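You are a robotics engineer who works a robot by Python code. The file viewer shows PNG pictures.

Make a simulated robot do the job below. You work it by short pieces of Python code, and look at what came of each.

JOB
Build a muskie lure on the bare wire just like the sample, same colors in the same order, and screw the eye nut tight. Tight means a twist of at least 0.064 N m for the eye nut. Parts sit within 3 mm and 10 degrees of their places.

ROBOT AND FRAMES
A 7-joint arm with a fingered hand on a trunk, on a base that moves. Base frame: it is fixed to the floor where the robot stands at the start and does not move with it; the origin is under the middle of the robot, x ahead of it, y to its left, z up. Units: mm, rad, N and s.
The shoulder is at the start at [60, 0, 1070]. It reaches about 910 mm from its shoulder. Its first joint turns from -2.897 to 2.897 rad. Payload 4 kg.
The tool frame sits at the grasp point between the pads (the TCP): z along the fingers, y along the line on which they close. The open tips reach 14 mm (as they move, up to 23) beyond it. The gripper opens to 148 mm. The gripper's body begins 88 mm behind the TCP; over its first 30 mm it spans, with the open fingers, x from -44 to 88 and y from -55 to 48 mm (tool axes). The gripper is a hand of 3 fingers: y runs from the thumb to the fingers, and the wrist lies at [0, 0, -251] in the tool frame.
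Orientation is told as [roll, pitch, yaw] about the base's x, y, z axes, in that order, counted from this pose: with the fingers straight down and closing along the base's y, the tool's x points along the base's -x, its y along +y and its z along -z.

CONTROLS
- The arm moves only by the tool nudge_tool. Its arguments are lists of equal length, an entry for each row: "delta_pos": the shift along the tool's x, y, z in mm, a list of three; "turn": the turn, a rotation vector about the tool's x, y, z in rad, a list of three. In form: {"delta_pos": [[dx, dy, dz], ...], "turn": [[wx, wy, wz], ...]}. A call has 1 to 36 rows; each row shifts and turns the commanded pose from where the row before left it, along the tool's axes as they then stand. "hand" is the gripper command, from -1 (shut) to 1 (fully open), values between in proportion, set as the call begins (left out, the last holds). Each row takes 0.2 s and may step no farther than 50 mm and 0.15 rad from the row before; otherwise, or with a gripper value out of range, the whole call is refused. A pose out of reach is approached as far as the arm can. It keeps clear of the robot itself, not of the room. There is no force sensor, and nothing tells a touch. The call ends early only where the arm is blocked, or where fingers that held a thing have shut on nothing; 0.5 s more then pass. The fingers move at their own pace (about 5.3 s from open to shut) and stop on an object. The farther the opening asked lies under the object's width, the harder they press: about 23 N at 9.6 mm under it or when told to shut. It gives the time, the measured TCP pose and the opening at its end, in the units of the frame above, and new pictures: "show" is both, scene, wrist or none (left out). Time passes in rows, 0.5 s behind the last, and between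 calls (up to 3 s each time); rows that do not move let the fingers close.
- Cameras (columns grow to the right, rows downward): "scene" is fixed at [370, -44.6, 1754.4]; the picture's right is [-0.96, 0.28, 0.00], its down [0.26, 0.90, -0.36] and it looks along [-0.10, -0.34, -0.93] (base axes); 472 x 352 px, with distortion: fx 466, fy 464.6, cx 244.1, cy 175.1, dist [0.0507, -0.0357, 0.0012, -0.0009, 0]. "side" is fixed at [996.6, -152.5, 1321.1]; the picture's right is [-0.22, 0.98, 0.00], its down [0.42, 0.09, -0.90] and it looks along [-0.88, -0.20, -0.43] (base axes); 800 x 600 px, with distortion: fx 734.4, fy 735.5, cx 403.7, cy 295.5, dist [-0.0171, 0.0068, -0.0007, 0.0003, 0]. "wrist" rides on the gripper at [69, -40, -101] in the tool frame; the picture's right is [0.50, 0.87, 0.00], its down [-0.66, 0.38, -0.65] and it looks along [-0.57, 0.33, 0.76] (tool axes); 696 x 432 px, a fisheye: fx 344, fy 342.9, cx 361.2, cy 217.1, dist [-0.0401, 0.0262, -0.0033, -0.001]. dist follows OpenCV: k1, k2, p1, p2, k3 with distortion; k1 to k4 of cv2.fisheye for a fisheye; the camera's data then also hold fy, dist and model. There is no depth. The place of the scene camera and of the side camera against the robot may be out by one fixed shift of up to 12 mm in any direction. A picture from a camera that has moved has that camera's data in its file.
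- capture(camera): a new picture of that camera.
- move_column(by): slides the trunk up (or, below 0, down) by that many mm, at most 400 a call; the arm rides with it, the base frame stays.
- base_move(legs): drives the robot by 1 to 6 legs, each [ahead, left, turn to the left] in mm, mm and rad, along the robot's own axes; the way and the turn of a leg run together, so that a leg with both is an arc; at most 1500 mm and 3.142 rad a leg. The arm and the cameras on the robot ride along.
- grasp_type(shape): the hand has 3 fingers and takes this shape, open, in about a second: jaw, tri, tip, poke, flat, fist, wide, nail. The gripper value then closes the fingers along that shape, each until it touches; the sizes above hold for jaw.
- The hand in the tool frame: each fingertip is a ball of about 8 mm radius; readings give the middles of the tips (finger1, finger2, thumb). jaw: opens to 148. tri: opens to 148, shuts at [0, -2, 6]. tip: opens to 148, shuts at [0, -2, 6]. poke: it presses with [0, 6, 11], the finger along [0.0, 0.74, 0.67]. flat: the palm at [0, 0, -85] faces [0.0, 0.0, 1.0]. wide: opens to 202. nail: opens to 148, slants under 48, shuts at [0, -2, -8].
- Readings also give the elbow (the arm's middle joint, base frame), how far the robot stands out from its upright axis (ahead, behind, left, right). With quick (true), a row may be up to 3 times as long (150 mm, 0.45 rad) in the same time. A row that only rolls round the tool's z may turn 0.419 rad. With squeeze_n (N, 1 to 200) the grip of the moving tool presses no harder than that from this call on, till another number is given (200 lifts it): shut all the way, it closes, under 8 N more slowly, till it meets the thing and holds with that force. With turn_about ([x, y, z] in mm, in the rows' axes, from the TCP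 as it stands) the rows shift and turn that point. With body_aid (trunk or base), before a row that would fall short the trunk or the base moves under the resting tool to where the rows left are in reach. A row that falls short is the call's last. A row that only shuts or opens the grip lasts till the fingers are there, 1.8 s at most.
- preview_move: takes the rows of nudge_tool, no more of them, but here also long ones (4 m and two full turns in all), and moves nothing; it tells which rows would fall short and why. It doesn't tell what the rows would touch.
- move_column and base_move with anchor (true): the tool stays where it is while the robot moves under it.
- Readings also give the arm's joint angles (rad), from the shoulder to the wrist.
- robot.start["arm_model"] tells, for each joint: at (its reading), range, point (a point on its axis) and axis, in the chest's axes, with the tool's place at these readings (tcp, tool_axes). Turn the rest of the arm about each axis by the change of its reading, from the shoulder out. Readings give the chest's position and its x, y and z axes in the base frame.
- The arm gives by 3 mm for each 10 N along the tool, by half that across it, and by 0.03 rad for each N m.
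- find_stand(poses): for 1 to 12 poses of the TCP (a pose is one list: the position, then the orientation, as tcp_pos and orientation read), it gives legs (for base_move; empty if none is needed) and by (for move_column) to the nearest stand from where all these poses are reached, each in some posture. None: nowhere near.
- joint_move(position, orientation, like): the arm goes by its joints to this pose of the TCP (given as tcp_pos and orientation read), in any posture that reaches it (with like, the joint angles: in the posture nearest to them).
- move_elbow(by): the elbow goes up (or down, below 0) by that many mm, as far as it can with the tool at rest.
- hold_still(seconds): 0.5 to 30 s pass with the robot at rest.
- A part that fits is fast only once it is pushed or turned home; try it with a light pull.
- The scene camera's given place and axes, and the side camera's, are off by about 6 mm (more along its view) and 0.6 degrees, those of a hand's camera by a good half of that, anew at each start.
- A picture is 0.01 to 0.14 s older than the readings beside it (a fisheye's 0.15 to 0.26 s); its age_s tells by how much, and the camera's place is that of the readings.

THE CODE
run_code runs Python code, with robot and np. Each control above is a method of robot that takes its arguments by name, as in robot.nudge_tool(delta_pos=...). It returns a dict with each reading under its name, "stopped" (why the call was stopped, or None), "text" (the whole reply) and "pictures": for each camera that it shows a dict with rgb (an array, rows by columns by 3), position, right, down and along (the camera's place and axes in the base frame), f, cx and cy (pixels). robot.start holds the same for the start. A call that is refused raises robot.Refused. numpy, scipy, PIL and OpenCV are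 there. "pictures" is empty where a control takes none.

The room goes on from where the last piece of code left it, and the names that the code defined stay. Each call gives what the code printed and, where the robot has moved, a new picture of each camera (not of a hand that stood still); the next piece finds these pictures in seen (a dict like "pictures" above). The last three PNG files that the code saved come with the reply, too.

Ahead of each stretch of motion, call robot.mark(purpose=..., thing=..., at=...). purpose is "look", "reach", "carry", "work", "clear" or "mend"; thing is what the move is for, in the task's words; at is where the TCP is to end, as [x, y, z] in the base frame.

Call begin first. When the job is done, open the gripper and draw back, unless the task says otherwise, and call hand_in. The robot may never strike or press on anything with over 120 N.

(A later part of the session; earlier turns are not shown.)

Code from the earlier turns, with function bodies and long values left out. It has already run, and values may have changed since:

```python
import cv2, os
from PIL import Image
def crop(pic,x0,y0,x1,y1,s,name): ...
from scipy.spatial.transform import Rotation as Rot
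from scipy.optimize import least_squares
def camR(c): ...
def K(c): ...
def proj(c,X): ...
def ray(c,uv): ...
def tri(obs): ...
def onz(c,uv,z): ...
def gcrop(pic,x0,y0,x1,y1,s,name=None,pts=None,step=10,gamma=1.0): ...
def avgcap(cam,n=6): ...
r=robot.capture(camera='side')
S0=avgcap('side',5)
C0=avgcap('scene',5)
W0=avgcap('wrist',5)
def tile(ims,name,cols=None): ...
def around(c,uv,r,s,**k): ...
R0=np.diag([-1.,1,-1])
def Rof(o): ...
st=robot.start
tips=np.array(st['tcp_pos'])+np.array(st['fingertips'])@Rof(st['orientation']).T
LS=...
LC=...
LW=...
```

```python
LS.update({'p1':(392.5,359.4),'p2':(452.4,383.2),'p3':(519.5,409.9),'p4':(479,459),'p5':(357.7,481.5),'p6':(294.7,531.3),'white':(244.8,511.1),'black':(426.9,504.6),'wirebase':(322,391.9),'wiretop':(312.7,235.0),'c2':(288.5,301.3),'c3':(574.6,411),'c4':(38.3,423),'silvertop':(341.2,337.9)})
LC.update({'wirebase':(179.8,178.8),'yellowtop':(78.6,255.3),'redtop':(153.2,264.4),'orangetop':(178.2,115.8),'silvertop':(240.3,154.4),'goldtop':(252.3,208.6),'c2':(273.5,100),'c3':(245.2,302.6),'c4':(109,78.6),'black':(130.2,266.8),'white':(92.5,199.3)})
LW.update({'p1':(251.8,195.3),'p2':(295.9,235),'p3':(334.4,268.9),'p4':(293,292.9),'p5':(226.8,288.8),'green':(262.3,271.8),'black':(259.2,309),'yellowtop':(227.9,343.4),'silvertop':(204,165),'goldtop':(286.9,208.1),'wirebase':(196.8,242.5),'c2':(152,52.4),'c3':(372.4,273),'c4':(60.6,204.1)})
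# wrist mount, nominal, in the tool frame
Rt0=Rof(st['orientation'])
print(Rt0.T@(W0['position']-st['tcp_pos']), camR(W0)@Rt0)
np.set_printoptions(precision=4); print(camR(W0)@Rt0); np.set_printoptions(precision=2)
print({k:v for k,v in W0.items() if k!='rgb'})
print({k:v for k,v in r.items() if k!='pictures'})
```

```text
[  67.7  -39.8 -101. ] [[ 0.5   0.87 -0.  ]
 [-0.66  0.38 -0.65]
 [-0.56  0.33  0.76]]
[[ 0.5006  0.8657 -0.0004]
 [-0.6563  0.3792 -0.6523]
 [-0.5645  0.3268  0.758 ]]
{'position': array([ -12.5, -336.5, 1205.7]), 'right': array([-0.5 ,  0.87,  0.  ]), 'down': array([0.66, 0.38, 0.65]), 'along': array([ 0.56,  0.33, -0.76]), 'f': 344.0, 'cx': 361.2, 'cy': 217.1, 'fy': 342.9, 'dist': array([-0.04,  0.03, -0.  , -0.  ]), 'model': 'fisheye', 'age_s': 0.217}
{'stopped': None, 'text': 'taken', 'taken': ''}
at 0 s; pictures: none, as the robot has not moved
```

```python
Mpos=np.array([69.3,-40.,-101.]); 
_a=np.array([-0.5645,0.3268,0.758]);_r=np.array([0.5006,0.8657,-0.0004]);_d=np.array([-0.6563,0.3792,-0.6523])
MR=camR({'right':_r,'down':_d,'along':_a})
def adj(c,p):
    c=dict(c); R=camR(c)@Rot.from_rotvec(p[3:6]).as_matrix().T
    c['position']=np.array(c['position'])+p[:3]; c['right'],c['down'],c['along']=R; return c
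def wcam(pos,R,m,c=None):
    c=dict(c if c is not None else W0); Rc=MR@Rot.from_rotvec(m[3:6]).as_matrix().T@R.T
    c['position']=pos+R@(Mpos+m[:3]); c['right'],c['down'],c['along']=Rc; return c
views=[dict(pos=np.array(st['tcp_pos']),R=Rt0,W=LW,tips=np.array(st['fingertips']),
   tS={0:(495.7,120),1:(482.3,145.7),2:(394.5,127.3)},tC={0:(431,140.3),1:(343.3,164.5),2:(357.5,84.3)},tW={0:(552,118.5),1:(362.2,314.7),2:(175,118)},sp=1.5)]
groups=[['p1','p2','p3','p4','p5','p6'],['white','blue','green','black'],['c2','c3','c4'],['silvertop','goldtop']]
def BA(verbose=True):
    global SC,CC,MM,LM,VP,sol,names,TZ,COV
    cnt={}
    for D in [LS,LC]+[v['W'] for v in views]:
        for k in D: cnt[k]=cnt.get(k,0)+1
    names=[k for k in cnt if cnt[k]>=2]
    X0=[]
    for k in names:
        ob=[]
        if k in LS: ob.append((S0,LS[k]))
        if k in LC: ob.append((C0,LC[k]))
        for v in views:
            if k in v['W']: ob.append((wcam(v['pos'],v['R'],np.zeros(6)),v['W'][k]))
        X0.append(tri(ob)[0])
    nv=len(views); ix={k:i for i,k in enumerate(names)}
    def un(x): return x[:6],x[6:12],x[12:18],x[18],x[19:19+6*nv].reshape(nv,6),x[19+6*nv:].reshape(-1,3)
    def res(x,lab=False):
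        s,c,m,tz,vp,X=un(x); r=[];L=[]
        sc=adj(S0,s);cc=adj(C0,c)
        def add(l,v): 
            r.append(np.ravel(v)); L.append((l,v))
        add('ps',s/[10,10,10,.01,.01,.01]); add('pc',c/[10,10,10,.01,.01,.01]); add('pm',m/[3,3,3,.006,.006,.006]); add('tz',[tz/2])
        for cam,D,sg,l in[(sc,LS,.3,'S'),(cc,LC,.3,'C')]:
            ks=[k for k in D if k in ix]; add((l,ks),(proj(cam,X[[ix[k] for k in ks]])-np.array([D[k] for k in ks]))/sg)
        for n,(v,p) in enumerate(zip(views,vp)):
            sp=v.get('sp',.5); add('pv',p/[sp,sp,.5,.002,.002,.003])
            pos=v['pos']+p[:3];R=Rot.from_rotvec(p[3:]).as_matrix()@v['R']; wc=wcam(pos,R,m)
            ks=[k for k in v['W'] if k in ix]
            if ks: add((f'W{n}',ks),(proj(wc,X[[ix[k] for k in ks]])-np.array([v['W'][k] for k in ks]))/.5)
            T=pos+(v['tips']+[0,0,tz])@R.T
            for key,cam,sg in[('tS',sc,.7),('tC',cc,.7),('tW',wc,1.5)]:
                if v.get(key): ks=list(v[key]); add((key+str(n),ks),(proj(cam,T[ks])-np.array([v[key][k] for k in ks]))/sg)
        for g in groups:
            z=X[[ix[k] for k in g if k in ix],2]; add('g',(z-z.mean())/.15)
        add('vert',(X[ix['wiretop'],:2]-X[ix['wirebase'],:2])/.3)
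        return L if lab else np.concatenate(r)
    x0=np.r_[np.zeros(19+6*nv),np.ravel(X0)]
    xs=np.r_[np.tile([1,1,1,.002,.002,.002],3),1,np.tile([1,1,1,.002,.002,.002],nv),np.ones(3*len(names))]
    sol=least_squares(res,x0,x_scale=xs,loss='soft_l1',f_scale=2.)
    s,c,MM,TZ,VP,X=un(sol.x); SC=adj(S0,s);CC=adj(C0,c);LM=dict(zip(names,X))
    COV=np.linalg.inv(sol.jac.T@sol.jac); sd=un(np.sqrt(np.diag(COV)))
    if verbose:
        print('cost',2*sol.cost,len(sol.fun)-len(x0)); print('side',s[:3],s[3:]*1e3,'scene',c[:3],c[3:]*1e3,'\nmount',MM[:3],MM[3:]*1e3,'sd',sd[2][:3],'tz',TZ)
        for p in VP: print(' view',p[:3],p[3:]*1e3)
        for k,d in zip(names,sd[5]): print(k,LM[k],d)
        for l,v in res(sol.x,True):
            if isinstance(l,tuple):
                for k,e in zip(l[1],v):
                    if np.abs(e).max()>2.2: print('  outlier',l[0],k,e)
BA()
```

```text
cost 41.25098303551552 83
side [-14.4   -4.57  -7.88] [ 2.03 -3.68  0.74] scene [-17.25  -7.76  -5.36] [12.73  9.08 -5.8 ] 
mount [ 4.08 -3.67 -1.1 ] [-3.33 -0.38 -1.67] sd [0.55 0.66 1.7 ] tz -0.018479758943292714
 view [0.57 0.26 0.03] [ 1.03 -0.09  0.57]
p1 [ 264.98 -331.81  877.19] [1.98 1.72 2.23]
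p2 [ 299.68 -255.78  877.16] [2.07 1.77 2.23]
p3 [ 335.17 -179.22  877.17] [2.21 1.89 2.23]
p4 [ 424.99 -209.89  877.2 ] [2.48 2.03 2.24]
p5 [ 481.17 -312.3   877.21] [2.68 2.13 2.24]
p6 [ 552.51 -345.71  877.17] [2.96 2.33 2.24]
white [ 544.08 -393.17  881.57] [2.94 2.36 2.25]
blue [ 479.85 -375.7   881.56] [2.69 2.18 2.25]
green [ 396.27 -272.2   881.52] [2.37 1.94 2.25]
black [ 501.75 -244.81  881.54] [2.76 2.18 2.26]
yellowtop [ 573.57 -278.41  933.52] [3.04 2.36 2.19]
redtop [ 458.45 -233.07  900.38] [2.6  2.08 2.25]
orangetop [ 343.01 -511.37  902.26] [2.38 2.16 2.23]
silvertop [ 244.15 -400.57  886.2 ] [1.97 1.76 2.19]
goldtop [ 254.54 -286.18  886.24] [1.94 1.69 2.19]
wiretop [ 373.23 -381.25 1067.4 ] [2.26 1.94 1.9 ]
wirebase [ 373.19 -381.15  894.13] [2.27 1.94 2.22]
c2 [ 139.77 -507.56  873.4 ] [1.93 1.88 2.23]
c3 [ 318.62 -123.26  873.35] [2.22 1.96 2.23]
c4 [ 463.09 -656.04  873.37] [2.93 2.74 2.24]
at 0 s; pictures: none, as the robot has not moved
```

```python
zb=873.4
print('nut top',tri([(SC,(151.7,425)),(CC,(111.3,131))]))
print('nut body',onz(SC,(156.7,452.5),zb))
print('sample top',tri([(SC,(105,213)),(CC,(113.5,44.5))]))
wc0=wcam(views[0]['pos'],views[0]['R'],MM)
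print('sample blue',tri([(SC,(118.6,287.8)),(wc0,(53,271.5))]))
for uv in [(574,411),(800,497),(289,301),(178,258)]: print('edge',onz(SC,uv,zb-10))
for uv in [(296,0),(253,350)]: print('edge',onz(CC,uv,zb-10))
for k,(a,b) in {'silver':((234,145.5),(247.3,166)),'gold':((254,196.5),(250.3,222))}.items():
    A=onz(CC,a,zb+7);B=onz(CC,b,zb+7);print(k,A,B,np.linalg.norm(A-B),np.degrees(np.arctan2(*(B-A)[1::-1])))
def rev(base,prof,R=np.eye(3),n=48):
    a=np.linspace(0,2*np.pi,n,endpoint=False)
    return np.concatenate([np.c_[r*np.cos(a),r*np.sin(a),np.full(n,z)] for z,r in prof])@R.T+np.array(base)
PR={'orangetop':[(0,14.5),(9,15),(28,6.5)],'silvertop':[(0,5.5),(13,6.2)],'goldtop':[(0,5.5),(13,6.2)],'redtop':[(0,15),(8,16),(20,12.5),(27,5)],'yellowtop':[(0,6),(45,16),(60,14)],'white':[(8,8),(15.5,4)]}
ims=[]
for k,p in PR.items():
    q=proj(SC,rev([*LM[k][:2],zb],p)); ims.append(around(S0,q.mean(0),45 if k=='yellowtop' else 25,5 if k=='yellowtop' else 9,pts=q))
tile(ims,'a.png',3)
```

```text
nut top (array([ 478.2 , -514.39,  904.45]), [0.2, 0.2])
nut body [ 479.43 -513.26  873.4 ]
sample top (array([ 415.48, -568.67, 1089.42]), [0.8, 0.8])
sample blue (array([ 417.12, -566.86, 1013.79]), [0.1, 0.1])
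edge [ 304.19 -123.02  863.4 ]
edge [398.07  79.38 863.4 ]
edge [ 119.27 -515.58  863.4 ]
edge [  12.05 -743.06  863.4 ]
edge [   3.76 -750.77  863.4 ]
edge [327.59 -43.11 863.4 ]
silver [ 250.58 -425.89  880.4 ] [ 237.69 -375.16  880.4 ] 52.34402453553268 104.26388729491117
gold [ 243.8  -309.94  880.4 ] [ 265.77 -262.88  880.4 ] 51.93014516561499 64.9692864761373
at 0 s; pictures: a.png
```

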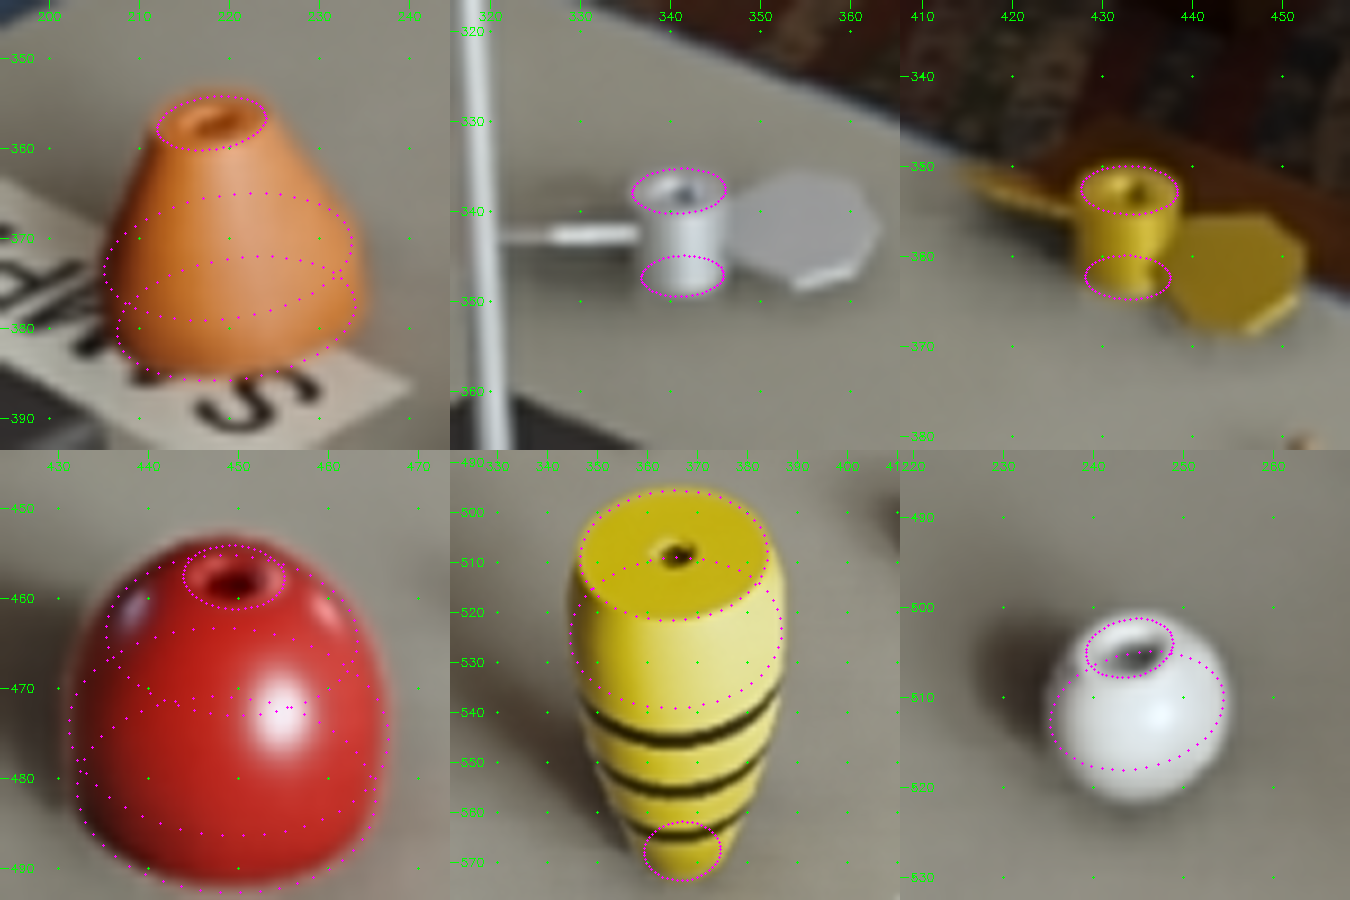

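```python
Y=np.radians(-70)
poses=[[479,-514,890,0,0,Y],[479,-514,1130,0,0,Y],[544,-393,890,0,0,Y],[574,-278,930,0,0,Y],[373,-381,1140,0,0,Y],[244,-400,890,0,0,Y],[254,-286,890,0,0,Y],[343,-511,890,0,0,Y]]
r=robot.find_stand(poses=poses); print(r['text'])
for uv,z in [((316,345),900),((316,345),950),((350,290),950),((400,255),950),((268,310),250),((277,272),100),((277,272),250),((310,262),250),((350,262),250)]: 
    q=onz(CC,uv,z); print(uv,q,q[:2]@[.905,-.426])
print(tri([(CC,(277,272)),(wc0,(358,34))]))
for uv in [(566,300),(600,385),(700,420)]: print(uv,onz(SC,uv,900))
gcrop(C0,230,200,472,352,5,'a.png',step=20,gamma=.7)
gcrop(W0,190,0,560,340,3,'b.png',step=20,gamma=.7)
gcrop(S0,520,180,800,520,3,'c.png',step=20,gamma=.7)
```

```text
legs: None
by: None
(316, 345) [223.47 -20.3  900.  ] 210.88398984453147
(316, 345) [231.08 -22.18 950.  ] 218.57866877991376
(350, 290) [147.11 -86.8  950.  ] 170.10838435719398
(400, 255) [  43.27 -117.38  950.  ] 89.16138003436397
(268, 310) [ 232.04 -132.89  250.  ] 266.60802184325587
(277, 272) [ 150.76 -253.28  100.  ] 244.3326122879298
(277, 272) [ 169.13 -235.    250.  ] 253.17534019025612
(310, 262) [  57.73 -234.98  250.  ] 152.34992776849631
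(350, 262) [ -65.27 -198.67  250.  ] 25.560795164941347
(array([ 151.61, -250.75,  112.75]), [1.2, 1.2])
(566, 300) [ 107.39 -139.96  900.  ]
(600, 385) [ 305.28 -100.15  900.  ]
(700, 420) [348.16  -6.68 900.  ]
at 0 s; pictures: scene, wrist, side, a.png, b.png, c.png
```

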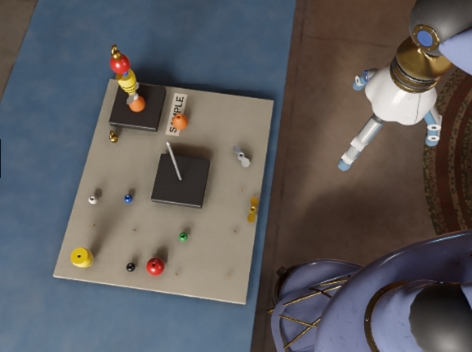

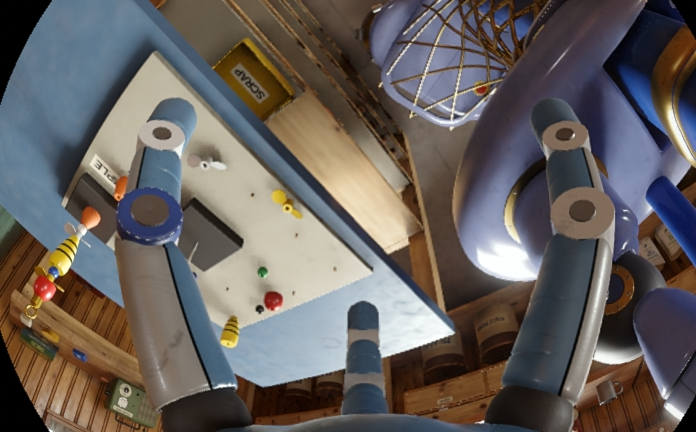

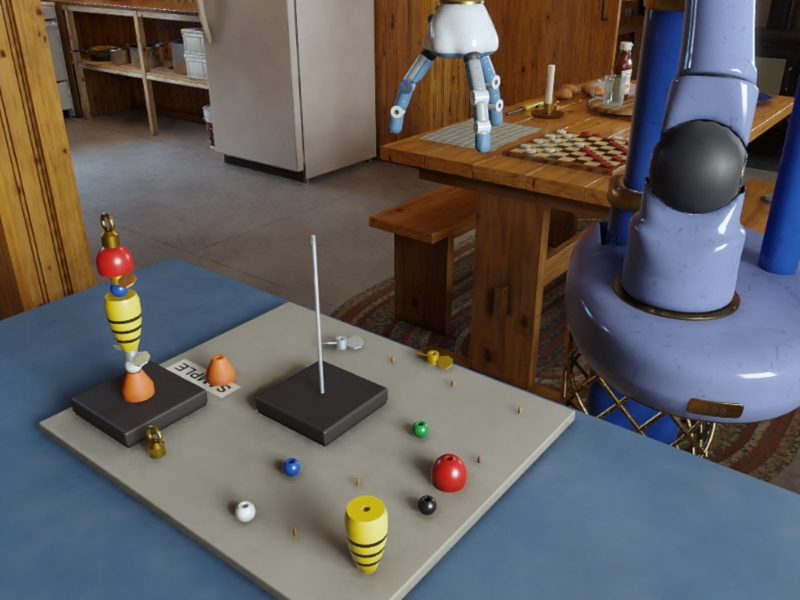

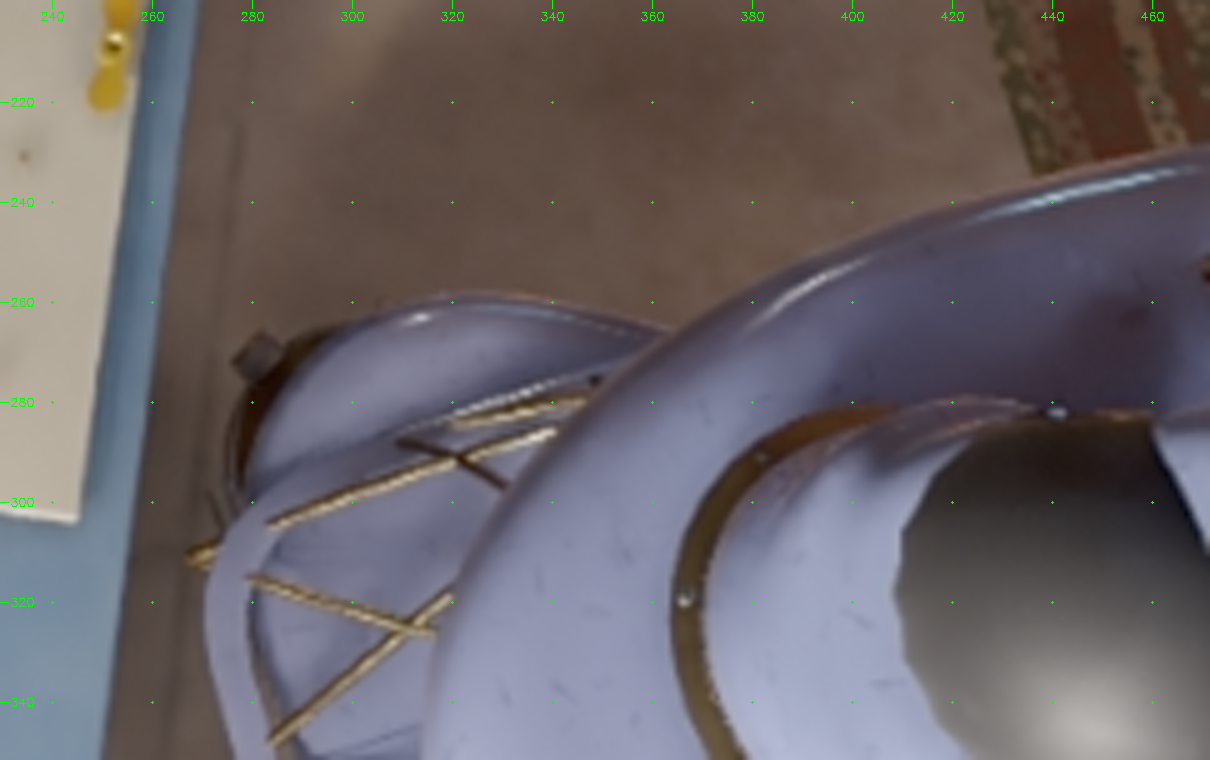

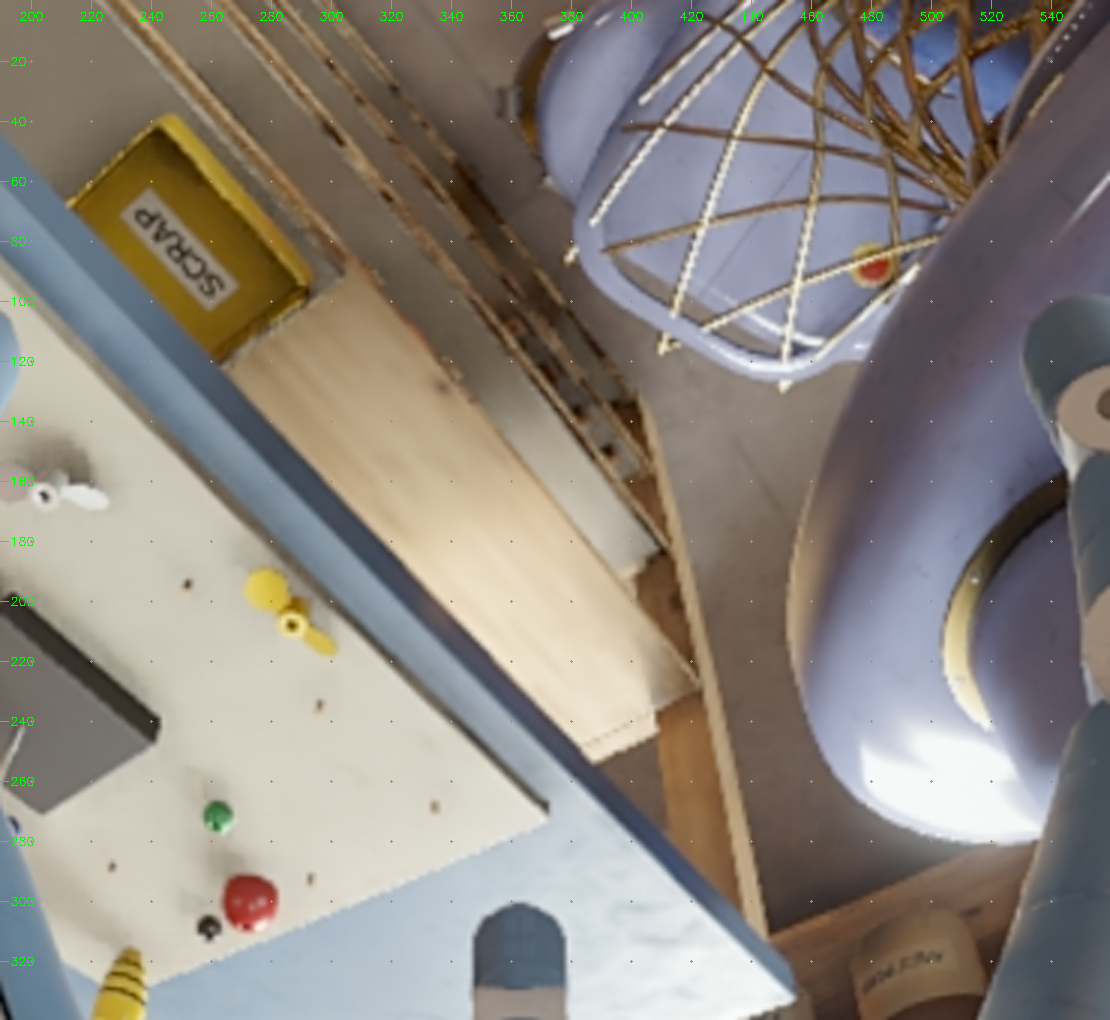

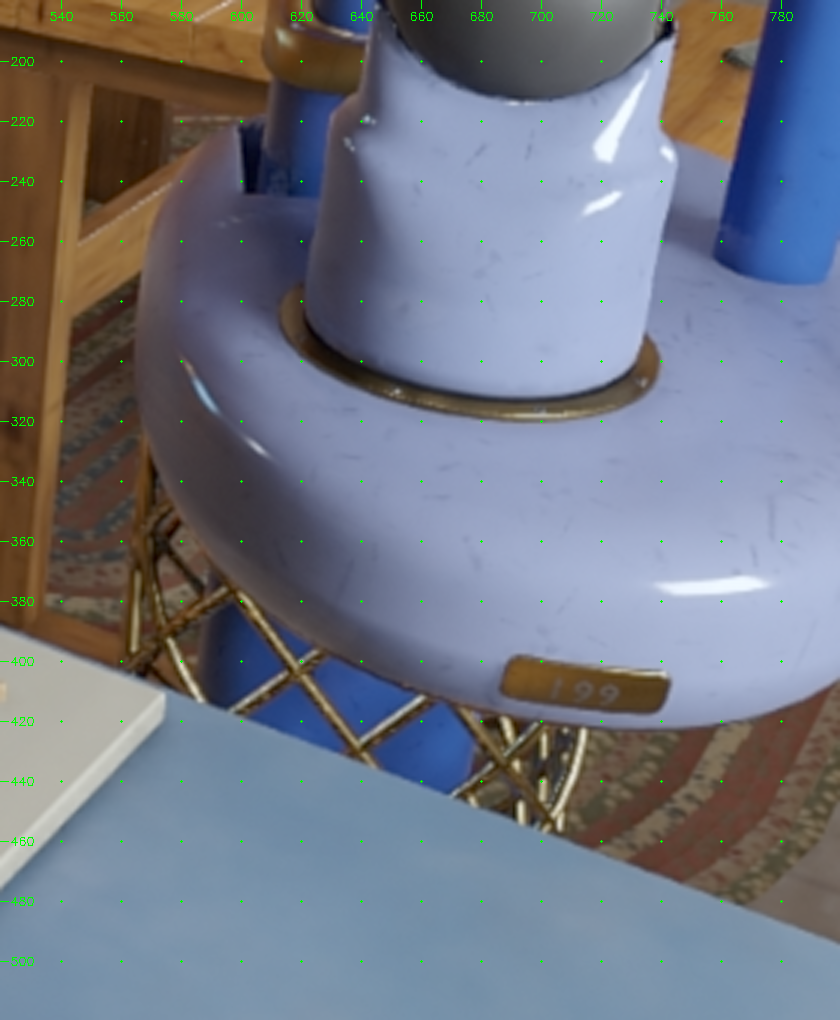

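```python
for p in poses:
    r=robot.find_stand(poses=[p]); print(p[:3],r['text'].replace('\n',' '))
AM=st['arm_model']
def fk(q,full=False):
    T=np.eye(4);pts=[]
    for i in range(7):
        p=np.array(AM['point'][i]);R=Rot.from_rotvec(np.array(AM['axis'][i])*(q[i]-AM['at'][i])).as_matrix()
        pts.append(T[:3,:3]@p+T[:3,3])
        A=np.eye(4);A[:3,:3]=R;A[:3,3]=p-R@p;T=T@A
    o=(T[:3,:3]@AM['tcp']+T[:3,3],T[:3,:3]@np.array(AM['tool_axes']).T)
    return (*o,pts) if full else o
pp=np.array(AM['point'])
print(np.linalg.norm(pp[3]-pp[1]),np.linalg.norm(pp[5]-pp[3]))
for q4 in [0.035,.3,.5,.8,1]:
    q=list(AM['at']);q[3]=q4;_,_,pts=fk(q,True);print(q4,np.linalg.norm(pts[5]-pts[1]))
def rel(p0,Ra,p1,Rb): return (Ra.T@(np.array(p1,float)-p0)).tolist(),Rot.from_matrix(Ra.T@Rb).as_rotvec().tolist()
for p in poses:
    a,b=rel(np.array(st['tcp_pos']),Rt0,[373,-381,1130],Rof([0,0,Y])); c,d=rel(np.array([373,-381,1130]),Rof([0,0,Y]),p[:3],Rof(p[3:]))
    r=robot.preview_move(delta_pos=[a,c],turn=[b,d]); print(p[:3],r['text'])
```

```text
[479, -514, 890] legs: [[-75.0, -225.0, 0.0]] by: 0.0
[479, -514, 1130] legs: [[900.0, -825.0, 0.0], [0.0, 0.0, 1.047]] by: 0.0
[544, -393, 890] legs: [[0.0, -75.0, 0.0]] by: 0.0
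[574, -278, 930] legs: [[0.0, -75.0, 0.0]] by: 0.0
[373, -381, 1140] legs: [[0.0, -75.0, 0.0]] by: 0.0
[244, -400, 890] legs: [] by: 0.0
[254, -286, 890] legs: [] by: 0.0
[343, -511, 890] legs: [[0.0, -75.0, 0.0]] by: 0.0
338.5890429414396 325.451102317998
0.035 661.1885675986106
0.3 663.5151187196421
0.5 657.5663137250052
0.8 636.3652599737713
1 614.2522121037036
[479, -514, 890] every row is in reach
fingertips at the last pose, as now bent (base frame): [[493.0, -434.0, 884.0], [542.0, -567.0, 884.0], [402.0, -542.0, 884.0]]
[479, -514, 1130] would fall short: row 2 (row 2: the arm is stretched; short by 77.0 mm and 0.0 rad; no clear posture reaches the last pose from here; it does with the base 0.0 mm ahead and -200.0 to the left; it does with the tool turned by [-0.489, -0.175, 0.0] rad about the base axes; with body_aid the robot looks for a place from which the rows are in reach)
fingertips at the last pose, as now bent (base frame): [[493.0, -434.0, 1124.0], [542.0, -567.0, 1124.0], [402.0, -542.0, 1124.0]]
[544, -393, 890] every row is in reach
fingertips at the last pose, as now bent (base frame): [[558.0, -313.0, 884.0], [607.0, -446.0, 884.0], [467.0, -421.0, 884.0]]
[574, -278, 930] every row is in reach
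fingertips at the last pose, as now bent (base frame): [[588.0, -198.0, 924.0], [637.0, -331.0, 924.0], [497.0, -306.0, 924.0]]
[373, -381, 1140] every row is in reach
fingertips at the last pose, as now bent (base frame): [[387.0, -301.0, 1134.0], [436.0, -434.0, 1134.0], [296.0, -409.0, 1134.0]]
[244, -400, 890] every row is in reach
fingertips at the last pose, as now bent (base frame): [[258.0, -320.0, 884.0], [307.0, -453.0, 884.0], [167.0, -428.0, 884.0]]
[254, -286, 890] every row is in reach
fingertips at the last pose, as now bent (base frame): [[268.0, -206.0, 884.0], [317.0, -339.0, 884.0], [177.0, -314.0, 884.0]]
[343, -511, 890] every row is in reach
fingertips at the last pose, as now bent (base frame): [[357.0, -431.0, 884.0], [406.0, -564.0, 884.0], [266.0, -539.0, 884.0]]
at 0 s; pictures: scene, wrist, side
```

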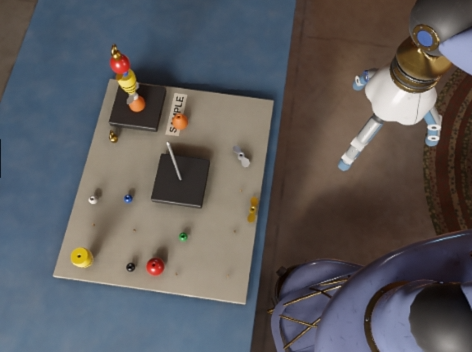

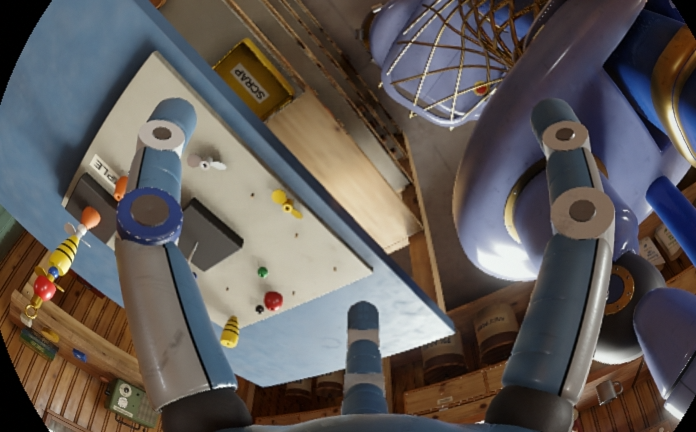

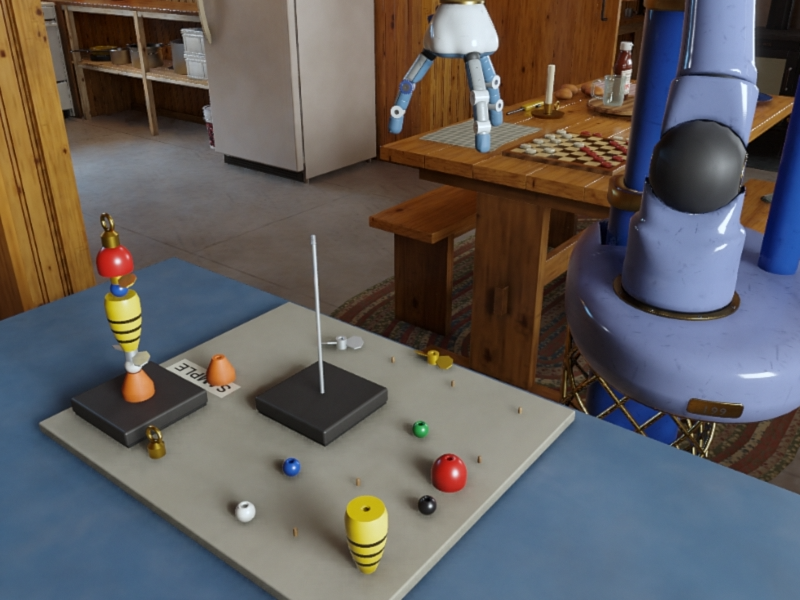

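```python
poses=[[479,-514,890,0,0,Y],[479,-514,950,0,0,Y],[544,-393,890,0,0,Y],[574,-278,930,0,0,Y],[373,-381,1140,0,0,Y],[244,-400,890,0,0,Y],[254,-286,890,0,0,Y],[343,-511,890,0,0,Y]]
r=robot.find_stand(poses=poses); print(r['text'])
import inspect
print([m for m in dir(robot) if not m.startswith('_')])
```

```text
legs: [[0.0, -75.0, 0.0], [0.0, 0.0, -0.262]]
by: 0.0
['Refused', 'start']
at 0 s; pictures: scene, wrist, side
```

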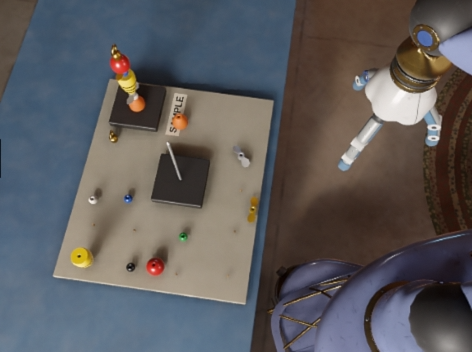

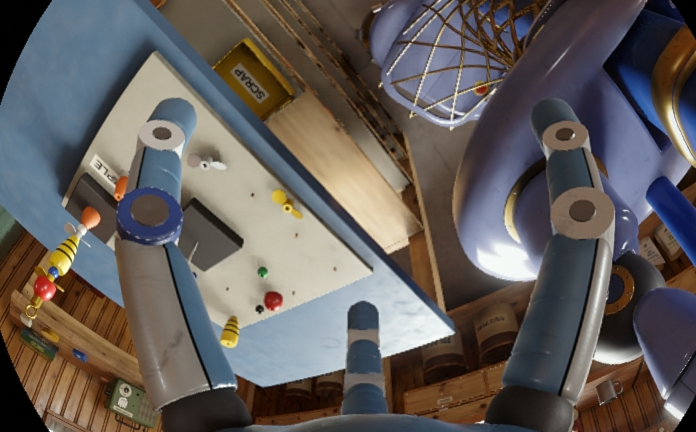

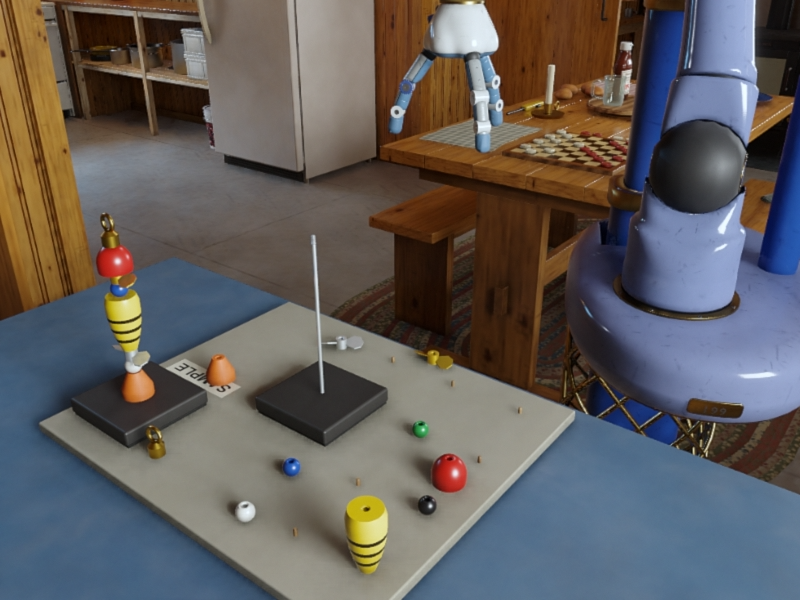

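```python
LOG=[]
def show(r):
    LOG.append({k:v for k,v in r.items() if k!='pictures'})
    print('t',r['clock'],'tcp',r['tcp_pos'],'ori',r['orientation'],'open',r['opening'],'stopped',r['stopped'])
    print('  tips',r['fingertips'],'q',r['joint angles'],'chest',r['chest position'],'base',r['robot x, y, heading'])
robot.mark(purpose='reach',thing='orange cone',at=[343,-511,889])
r=robot.base_move(legs=[[-50,-160,0]])
show(r); print(r['text'])
print({k:v for k,v in r['pictures']['scene'].items() if k!='rgb'})
```

```text
t 1.8 tcp [5.3, -456.7, 1105.7] ori [0.0, 0.0, -0.001] open 147.8 stopped None
  tips [[71.5, 41.4, 6.5], [-70.9, 40.9, 6.3], [0.3, -81.6, 5.8]] q [0.241, -0.45, -1.004, 2.023, -0.382, 1.388, -2.695] chest [-49.8, -160.5, 1069.8] base [-52.6, -161.4, -0.005]
clock: 1.8
tcp_pos: [5.3, -456.7, 1105.7]
orientation: [0.0, 0.0, -0.001]
opening: 147.8
shape: jaw
fingertips: [[71.5, 41.4, 6.5], [-70.9, 40.9, 6.3], [0.3, -81.6, 5.8]]
joint angles: [0.241, -0.45, -1.004, 2.023, -0.382, 1.388, -2.695]
elbow: [-122.0, -156.6, 1381.4]
trunk travel left (down, up): [-505.0, 85.0]
robot x, y, heading: [-52.6, -161.4, -0.005]
stands out: [261.0, 334.0, 311.0, 388.0]
chest position: [-49.8, -160.5, 1069.8]
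chest axes: [[1.0, -0.0012, -0.0001], [0.0012, 1.0, -0.0003], [0.0001, 0.0003, 1.0]]
{'position': array([ 370. ,  -44.6, 1754.4]), 'right': array([-0.96,  0.28,  0.  ]), 'down': array([ 0.26,  0.9 , -0.36]), 'along': array([-0.1 , -0.34, -0.93]), 'f': 466.0, 'cx': 244.1, 'cy': 175.1, 'fy': 464.6, 'dist': array([ 0.05, -0.04,  0.  , -0.  ,  0.  ]), 'model': 'radial', 'age_s': 0.09}
at 2 s; pictures: scene, wrist, side
```

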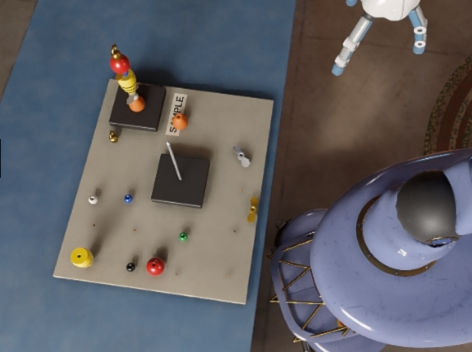

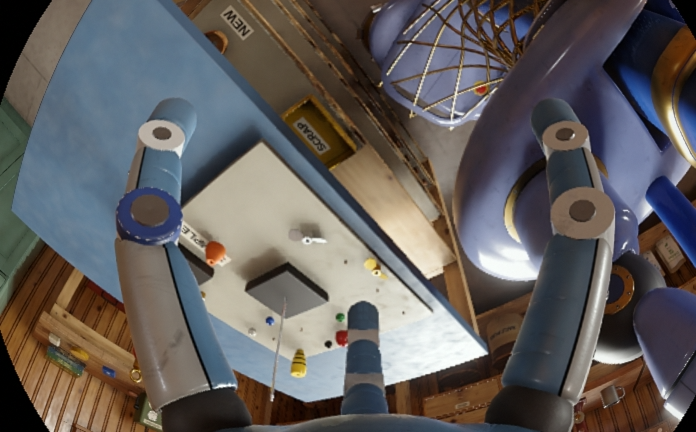

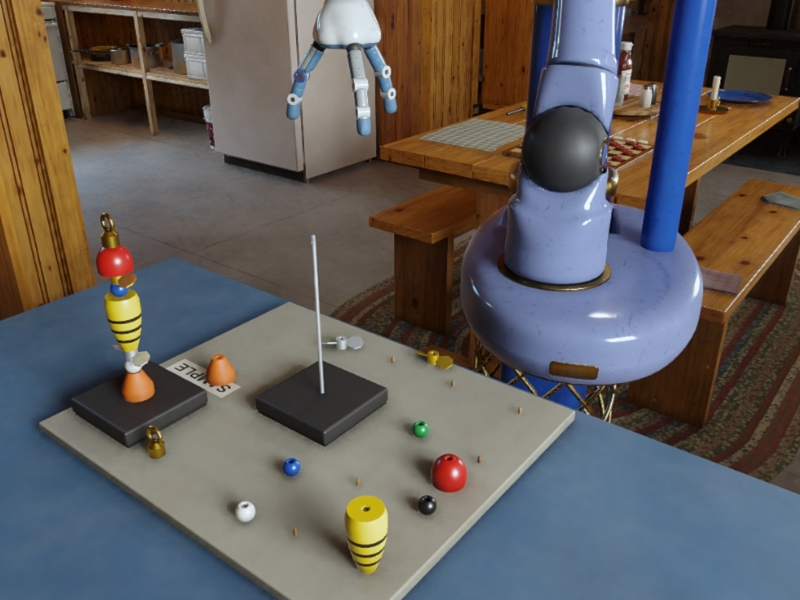

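```python
cur=r
def curw(c=None): return wcam(np.array(cur['tcp_pos']),Rof(cur['orientation']),MM,c)
def lmtiles(W,name,keys=None,r=10,s=14):
    wc=curw(); ims=[]
    for k in (keys or LM):
        p=proj(wc,LM[k])[0]
        if r<p[0]<696-r and r<p[1]<432-r:
            im=around(W,p,r,s,pts=[p],step=5 if r<20 else 10); cv2.putText(im,f'{k} {p[0]:.1f},{p[1]:.1f}',(5,im.shape[0]-6),0,.5,(255,0,255),1); ims.append(im)
    tile(ims,name,max(1,1400//(2*r*s)))
def tiptiles(S,C,name):
    T=np.array(cur['tcp_pos'])+np.array(cur['fingertips'])@Rof(cur['orientation']).T; ims=[]
    for pic,cam in[(S,SC),(C,CC)]:
        for i,p in enumerate(proj(cam,T)):
            if 14<p[1]<pic['rgb'].shape[0]-14:
                im=around(pic,p,14,12,pts=[p],step=5); cv2.putText(im,f'{i} {p[0]:.1f},{p[1]:.1f}',(5,im.shape[0]-6),0,.5,(255,0,255),1)
                rr=8*cam['f']/((T[i]-cam['position'])@cam['along'])
                cv2.circle(im,tuple(int(round((p[j]-round(p[j])+14.5)*12)) for j in(0,1)),int(rr*12),(255,0,255),1); ims.append(im)
    tile(ims,name,3)
W1=avgcap('wrist',3)
print(Rof(cur['orientation']).T@(W1['position']-cur['tcp_pos']), Rot.from_matrix(camR(W1).T@MR@R0.T).as_rotvec()*1e3)
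lmtiles(W1,'a.png'); tiptiles(seen['side'],seen['scene'],'b.png')
```

```text
[ 66.76 -39.77 -99.2 ] [ 1.58 -2.63 -2.  ]
at 2 s; pictures: a.png, b.png
```

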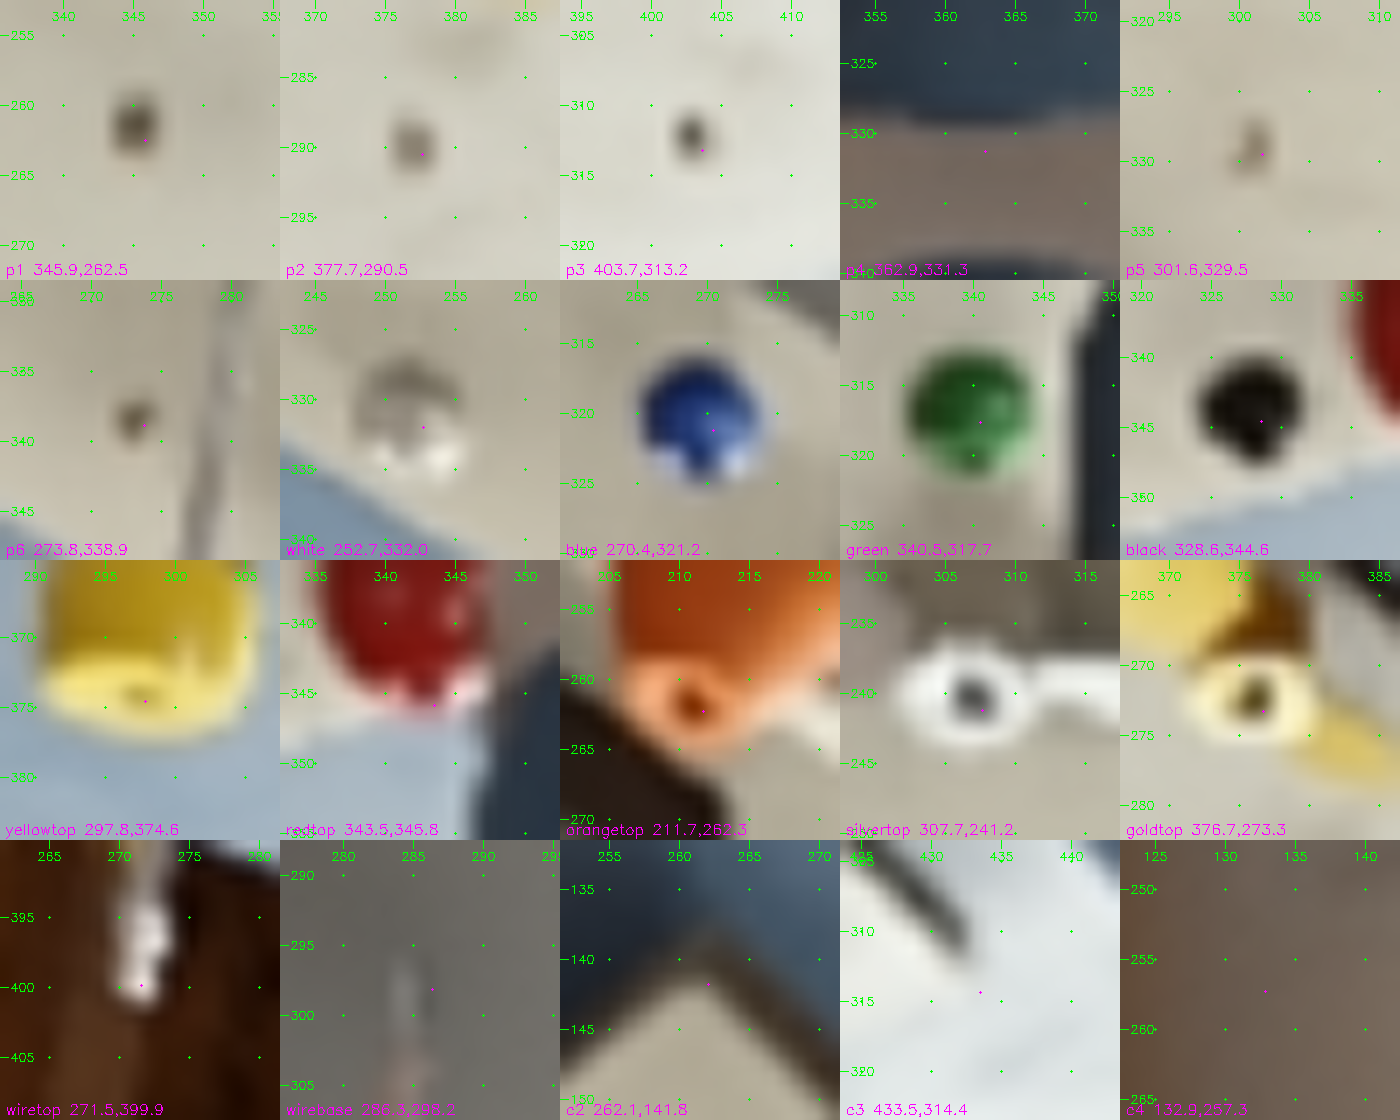

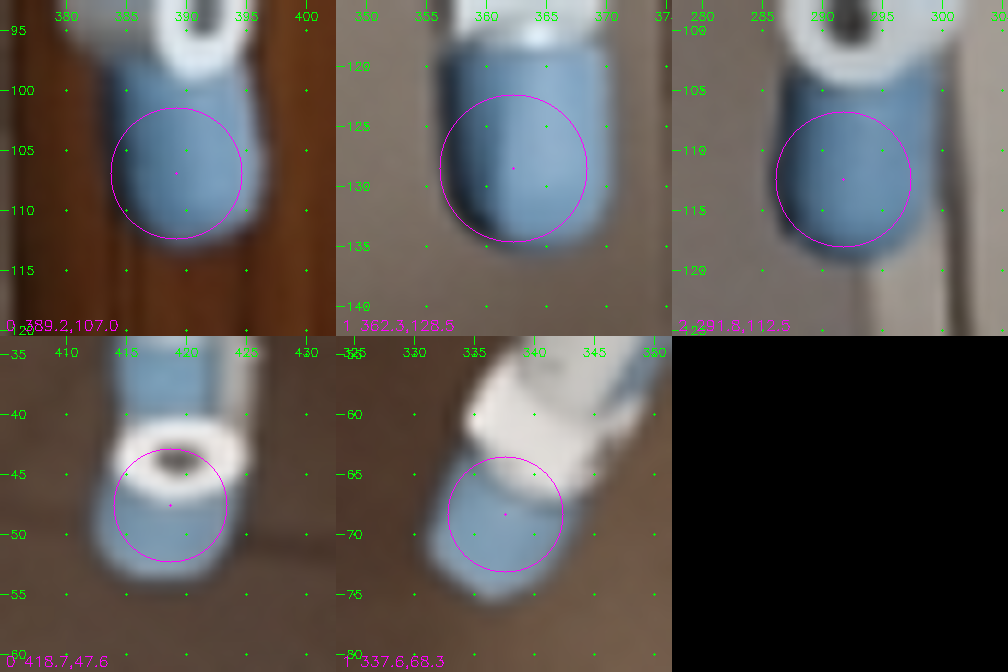

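```python
def addview(W,**k):
    views.append(dict(pos=np.array(cur['tcp_pos']),R=Rof(cur['orientation']),W=W,tips=np.array(cur['fingertips']),**k))
addview({'p1':(345.1,261.7),'p2':(377,290),'p3':(403,312.4),'p5':(301,329),'p6':(273,338.6),'white':(251.7,331.2),'blue':(269.6,320.6),'green':(339.8,317.2),'black':(327.9,344),'yellowtop':(297.4,374.3),'orangetop':(210.9,262.2),'silvertop':(306.7,240.6),'goldtop':(376.1,272.7),'wiretop':(271.4,400.7),'wirebase':(284.4,296.8),'c2':(261,141.2),'c3':(432.9,313.6)},
  tS={0:(390,107.6),1:(363.3,129),2:(292.5,113.3)},tC={0:(418,48.8),1:(336.6,70.3)})
views[0]['sp']=.7
BA(False)
print(MM, LM['orangetop'],LM['wiretop'])
from scipy.interpolate import PchipInterpolator
cmdP=np.array([5.3,-457.0,1105.0]); cmdR=Rof([0,0,-0.0012]); cmdY=-0.0012
def hv(op): return float(np.clip(op/74-1,-1,1))
def plan(wps,yaw=None,v=200,w=0.7,n=None,blend=25,ys=(0,1)):
    # polyline with rounded corners, eased speed
    pts=[cmdP]+[np.array(p,float) for p in wps]; D=[pts[0]]
    for i in range(1,len(pts)-1):
        a,b,c=pts[i-1:i+2]; la=np.linalg.norm(b-a); lc=np.linalg.norm(c-b); bl=blend[i-1] if np.ndim(blend) else blend
        A=b+(a-b)/la*min(bl,la/2); C=b+(c-b)/lc*min(bl,lc/2)
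        for t in np.linspace(0,1,15): D.append((1-t)**2*A+2*t*(1-t)*b+t*t*C)
    D.append(pts[-1]); D=np.array(D); s=np.r_[0,np.cumsum(np.linalg.norm(np.diff(D,axis=0),axis=1)+1e-9)]
    y1=cmdY if yaw is None else yaw
    if n is None: n=max(1,int(np.ceil(max(s[-1]/v,abs(y1-cmdY)/w/(ys[1]-ys[0]))/.2*1.25)))
    t=(np.arange(n)+.5)/n; sp=np.minimum(1,np.minimum(t,1-t)/.2); u=np.cumsum(sp)/sp.sum()
    Ps=np.c_[[np.interp(u*s[-1],s,D[:,j]) for j in range(3)]].T
    return Ps,cmdY+(y1-cmdY)*np.clip((u-ys[0])/(ys[1]-ys[0]),0,1)
TILT=np.zeros(3)
def Ry(y): return Rot.from_rotvec(TILT).as_matrix()@Rof([0,0,y])
def rows(Ps,Ys):
    p,R=cmdP,cmdR;dp=[];tr=[]
    for q,y in zip(Ps,Ys):
        R2=Ry(y) if np.ndim(y)==0 else y; a,b=rel(p,R,q,R2); dp.append(a);tr.append(b); p,R=np.array(q,float),R2
    return dp,tr,p,R
def run(Ps,Ys,**k):
    global cmdP,cmdR,cmdY,cur
    dp,tr,p,R=rows(Ps,Ys)
    r=robot.nudge_tool(delta_pos=dp,turn=tr,**k); cur=r; cmdP,cmdR=p,R
    if np.ndim(Ys[-1])==0: cmdY=Ys[-1]
    show(r); LOG[-1]['cmd']=(cmdP.copy(),cmdR.copy())
    print('  cmd',cmdP,'err',np.array(r['tcp_pos'])-cmdP,'rot err mrad',Rot.from_matrix(Rof(r['orientation'])@cmdR.T).as_rotvec()*1e3)
    if r['stopped']: print(r['text']); raise RuntimeError('stopped')
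    return r
def go(wps,yaw=None,v=200,w=0.7,n=None,blend=25,ys=(0,1),**k):
    return run(*plan(wps,yaw,v,w,n,blend,ys),**k)
Ps,Ys=plan([[200,-490,1060],[300,-506,985]],Y,n=17,blend=80)
dp,tr,_,_=rows(Ps,Ys); print(robot.preview_move(delta_pos=dp,turn=tr)['text'])
robot.mark(purpose='reach',thing='orange cone',at=[343,-511,889])
run(Ps,Ys,hand=hv(48));
```

```text
[ 4.2  -4.13 -1.04 -0.01 -0.   -0.  ] [ 342.72 -512.32  902.64] [ 372.83 -382.18 1068.01]
every row is in reach
fingertips at the last pose, as now bent (base frame): [[315.0, -425.0, 979.0], [363.0, -559.0, 979.0], [223.0, -534.0, 979.0]]
t 5.6 tcp [300.5, -506.1, 984.8] ori [0.002, 0.0, -1.225] open 48.5 stopped None
  tips [[28.0, 15.6, 5.9], [-28.1, 16.0, 6.1], [0.6, -31.1, 5.6]] q [0.192, 0.517, -0.906, 1.744, 0.452, 1.103, -1.59] chest [-49.8, -160.8, 1069.8] base [-52.5, -161.2, -0.005]
  cmd [ 300. -506.  985.] err [ 0.5 -0.1 -0.2] rot err mrad [ 0.68 -1.88 -3.27]
at 6 s; pictures: scene, wrist, side
```

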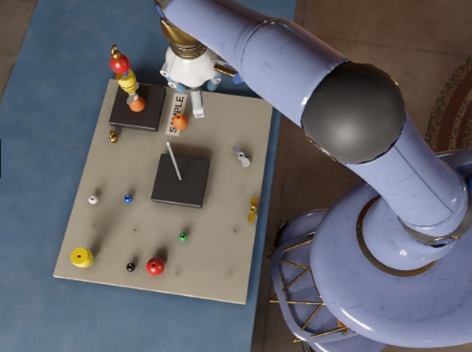

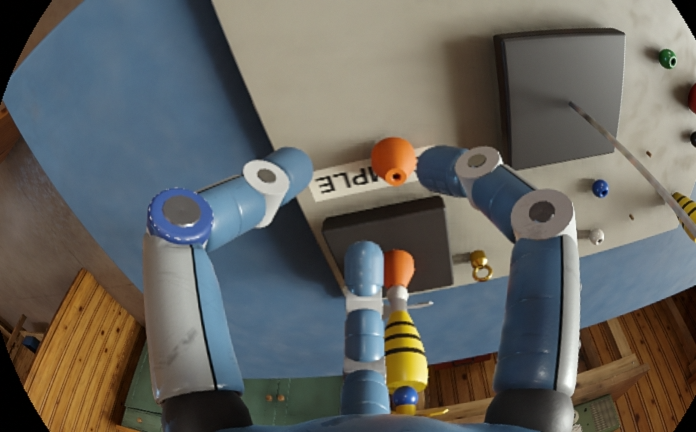

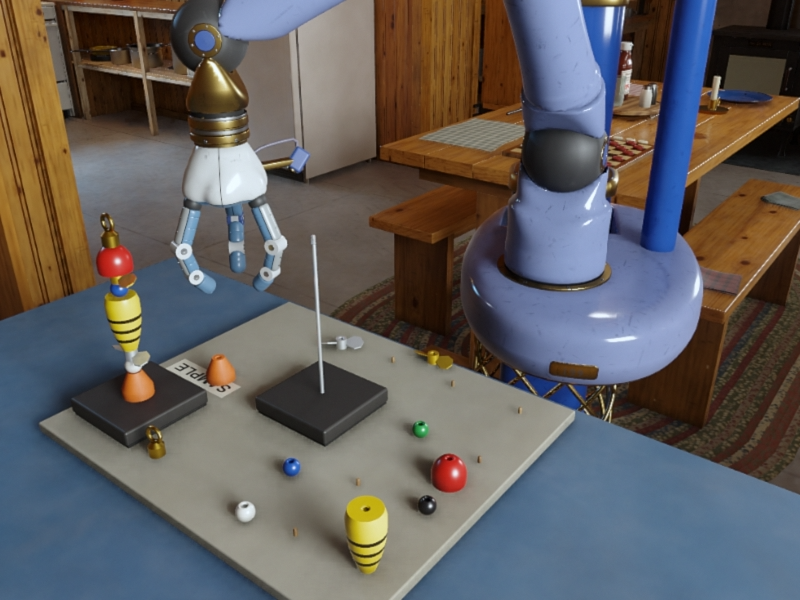

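```python
W2=avgcap('wrist',3); S2=avgcap('side',2)
print(Rof(cur['orientation']).T@(W2['position']-cur['tcp_pos']), Rot.from_matrix(camR(W2).T@MR@Rof(cur['orientation']).T).as_rotvec()*1e3)
lmtiles(W2,'a.png',r=14,s=12); tiptiles(S2,seen['scene'],'b.png')
gcrop(W2,230,120,530,320,4,'c.png',step=20,pts=proj(curw(),np.array(cur['tcp_pos'])+np.array(cur['fingertips'])@Rof(cur['orientation']).T))
```

```text
[ 67.32 -39.43 -99.38] [-2.96 -1.95 -1.19]
at 6 s; pictures: a.png, b.png, c.png
```

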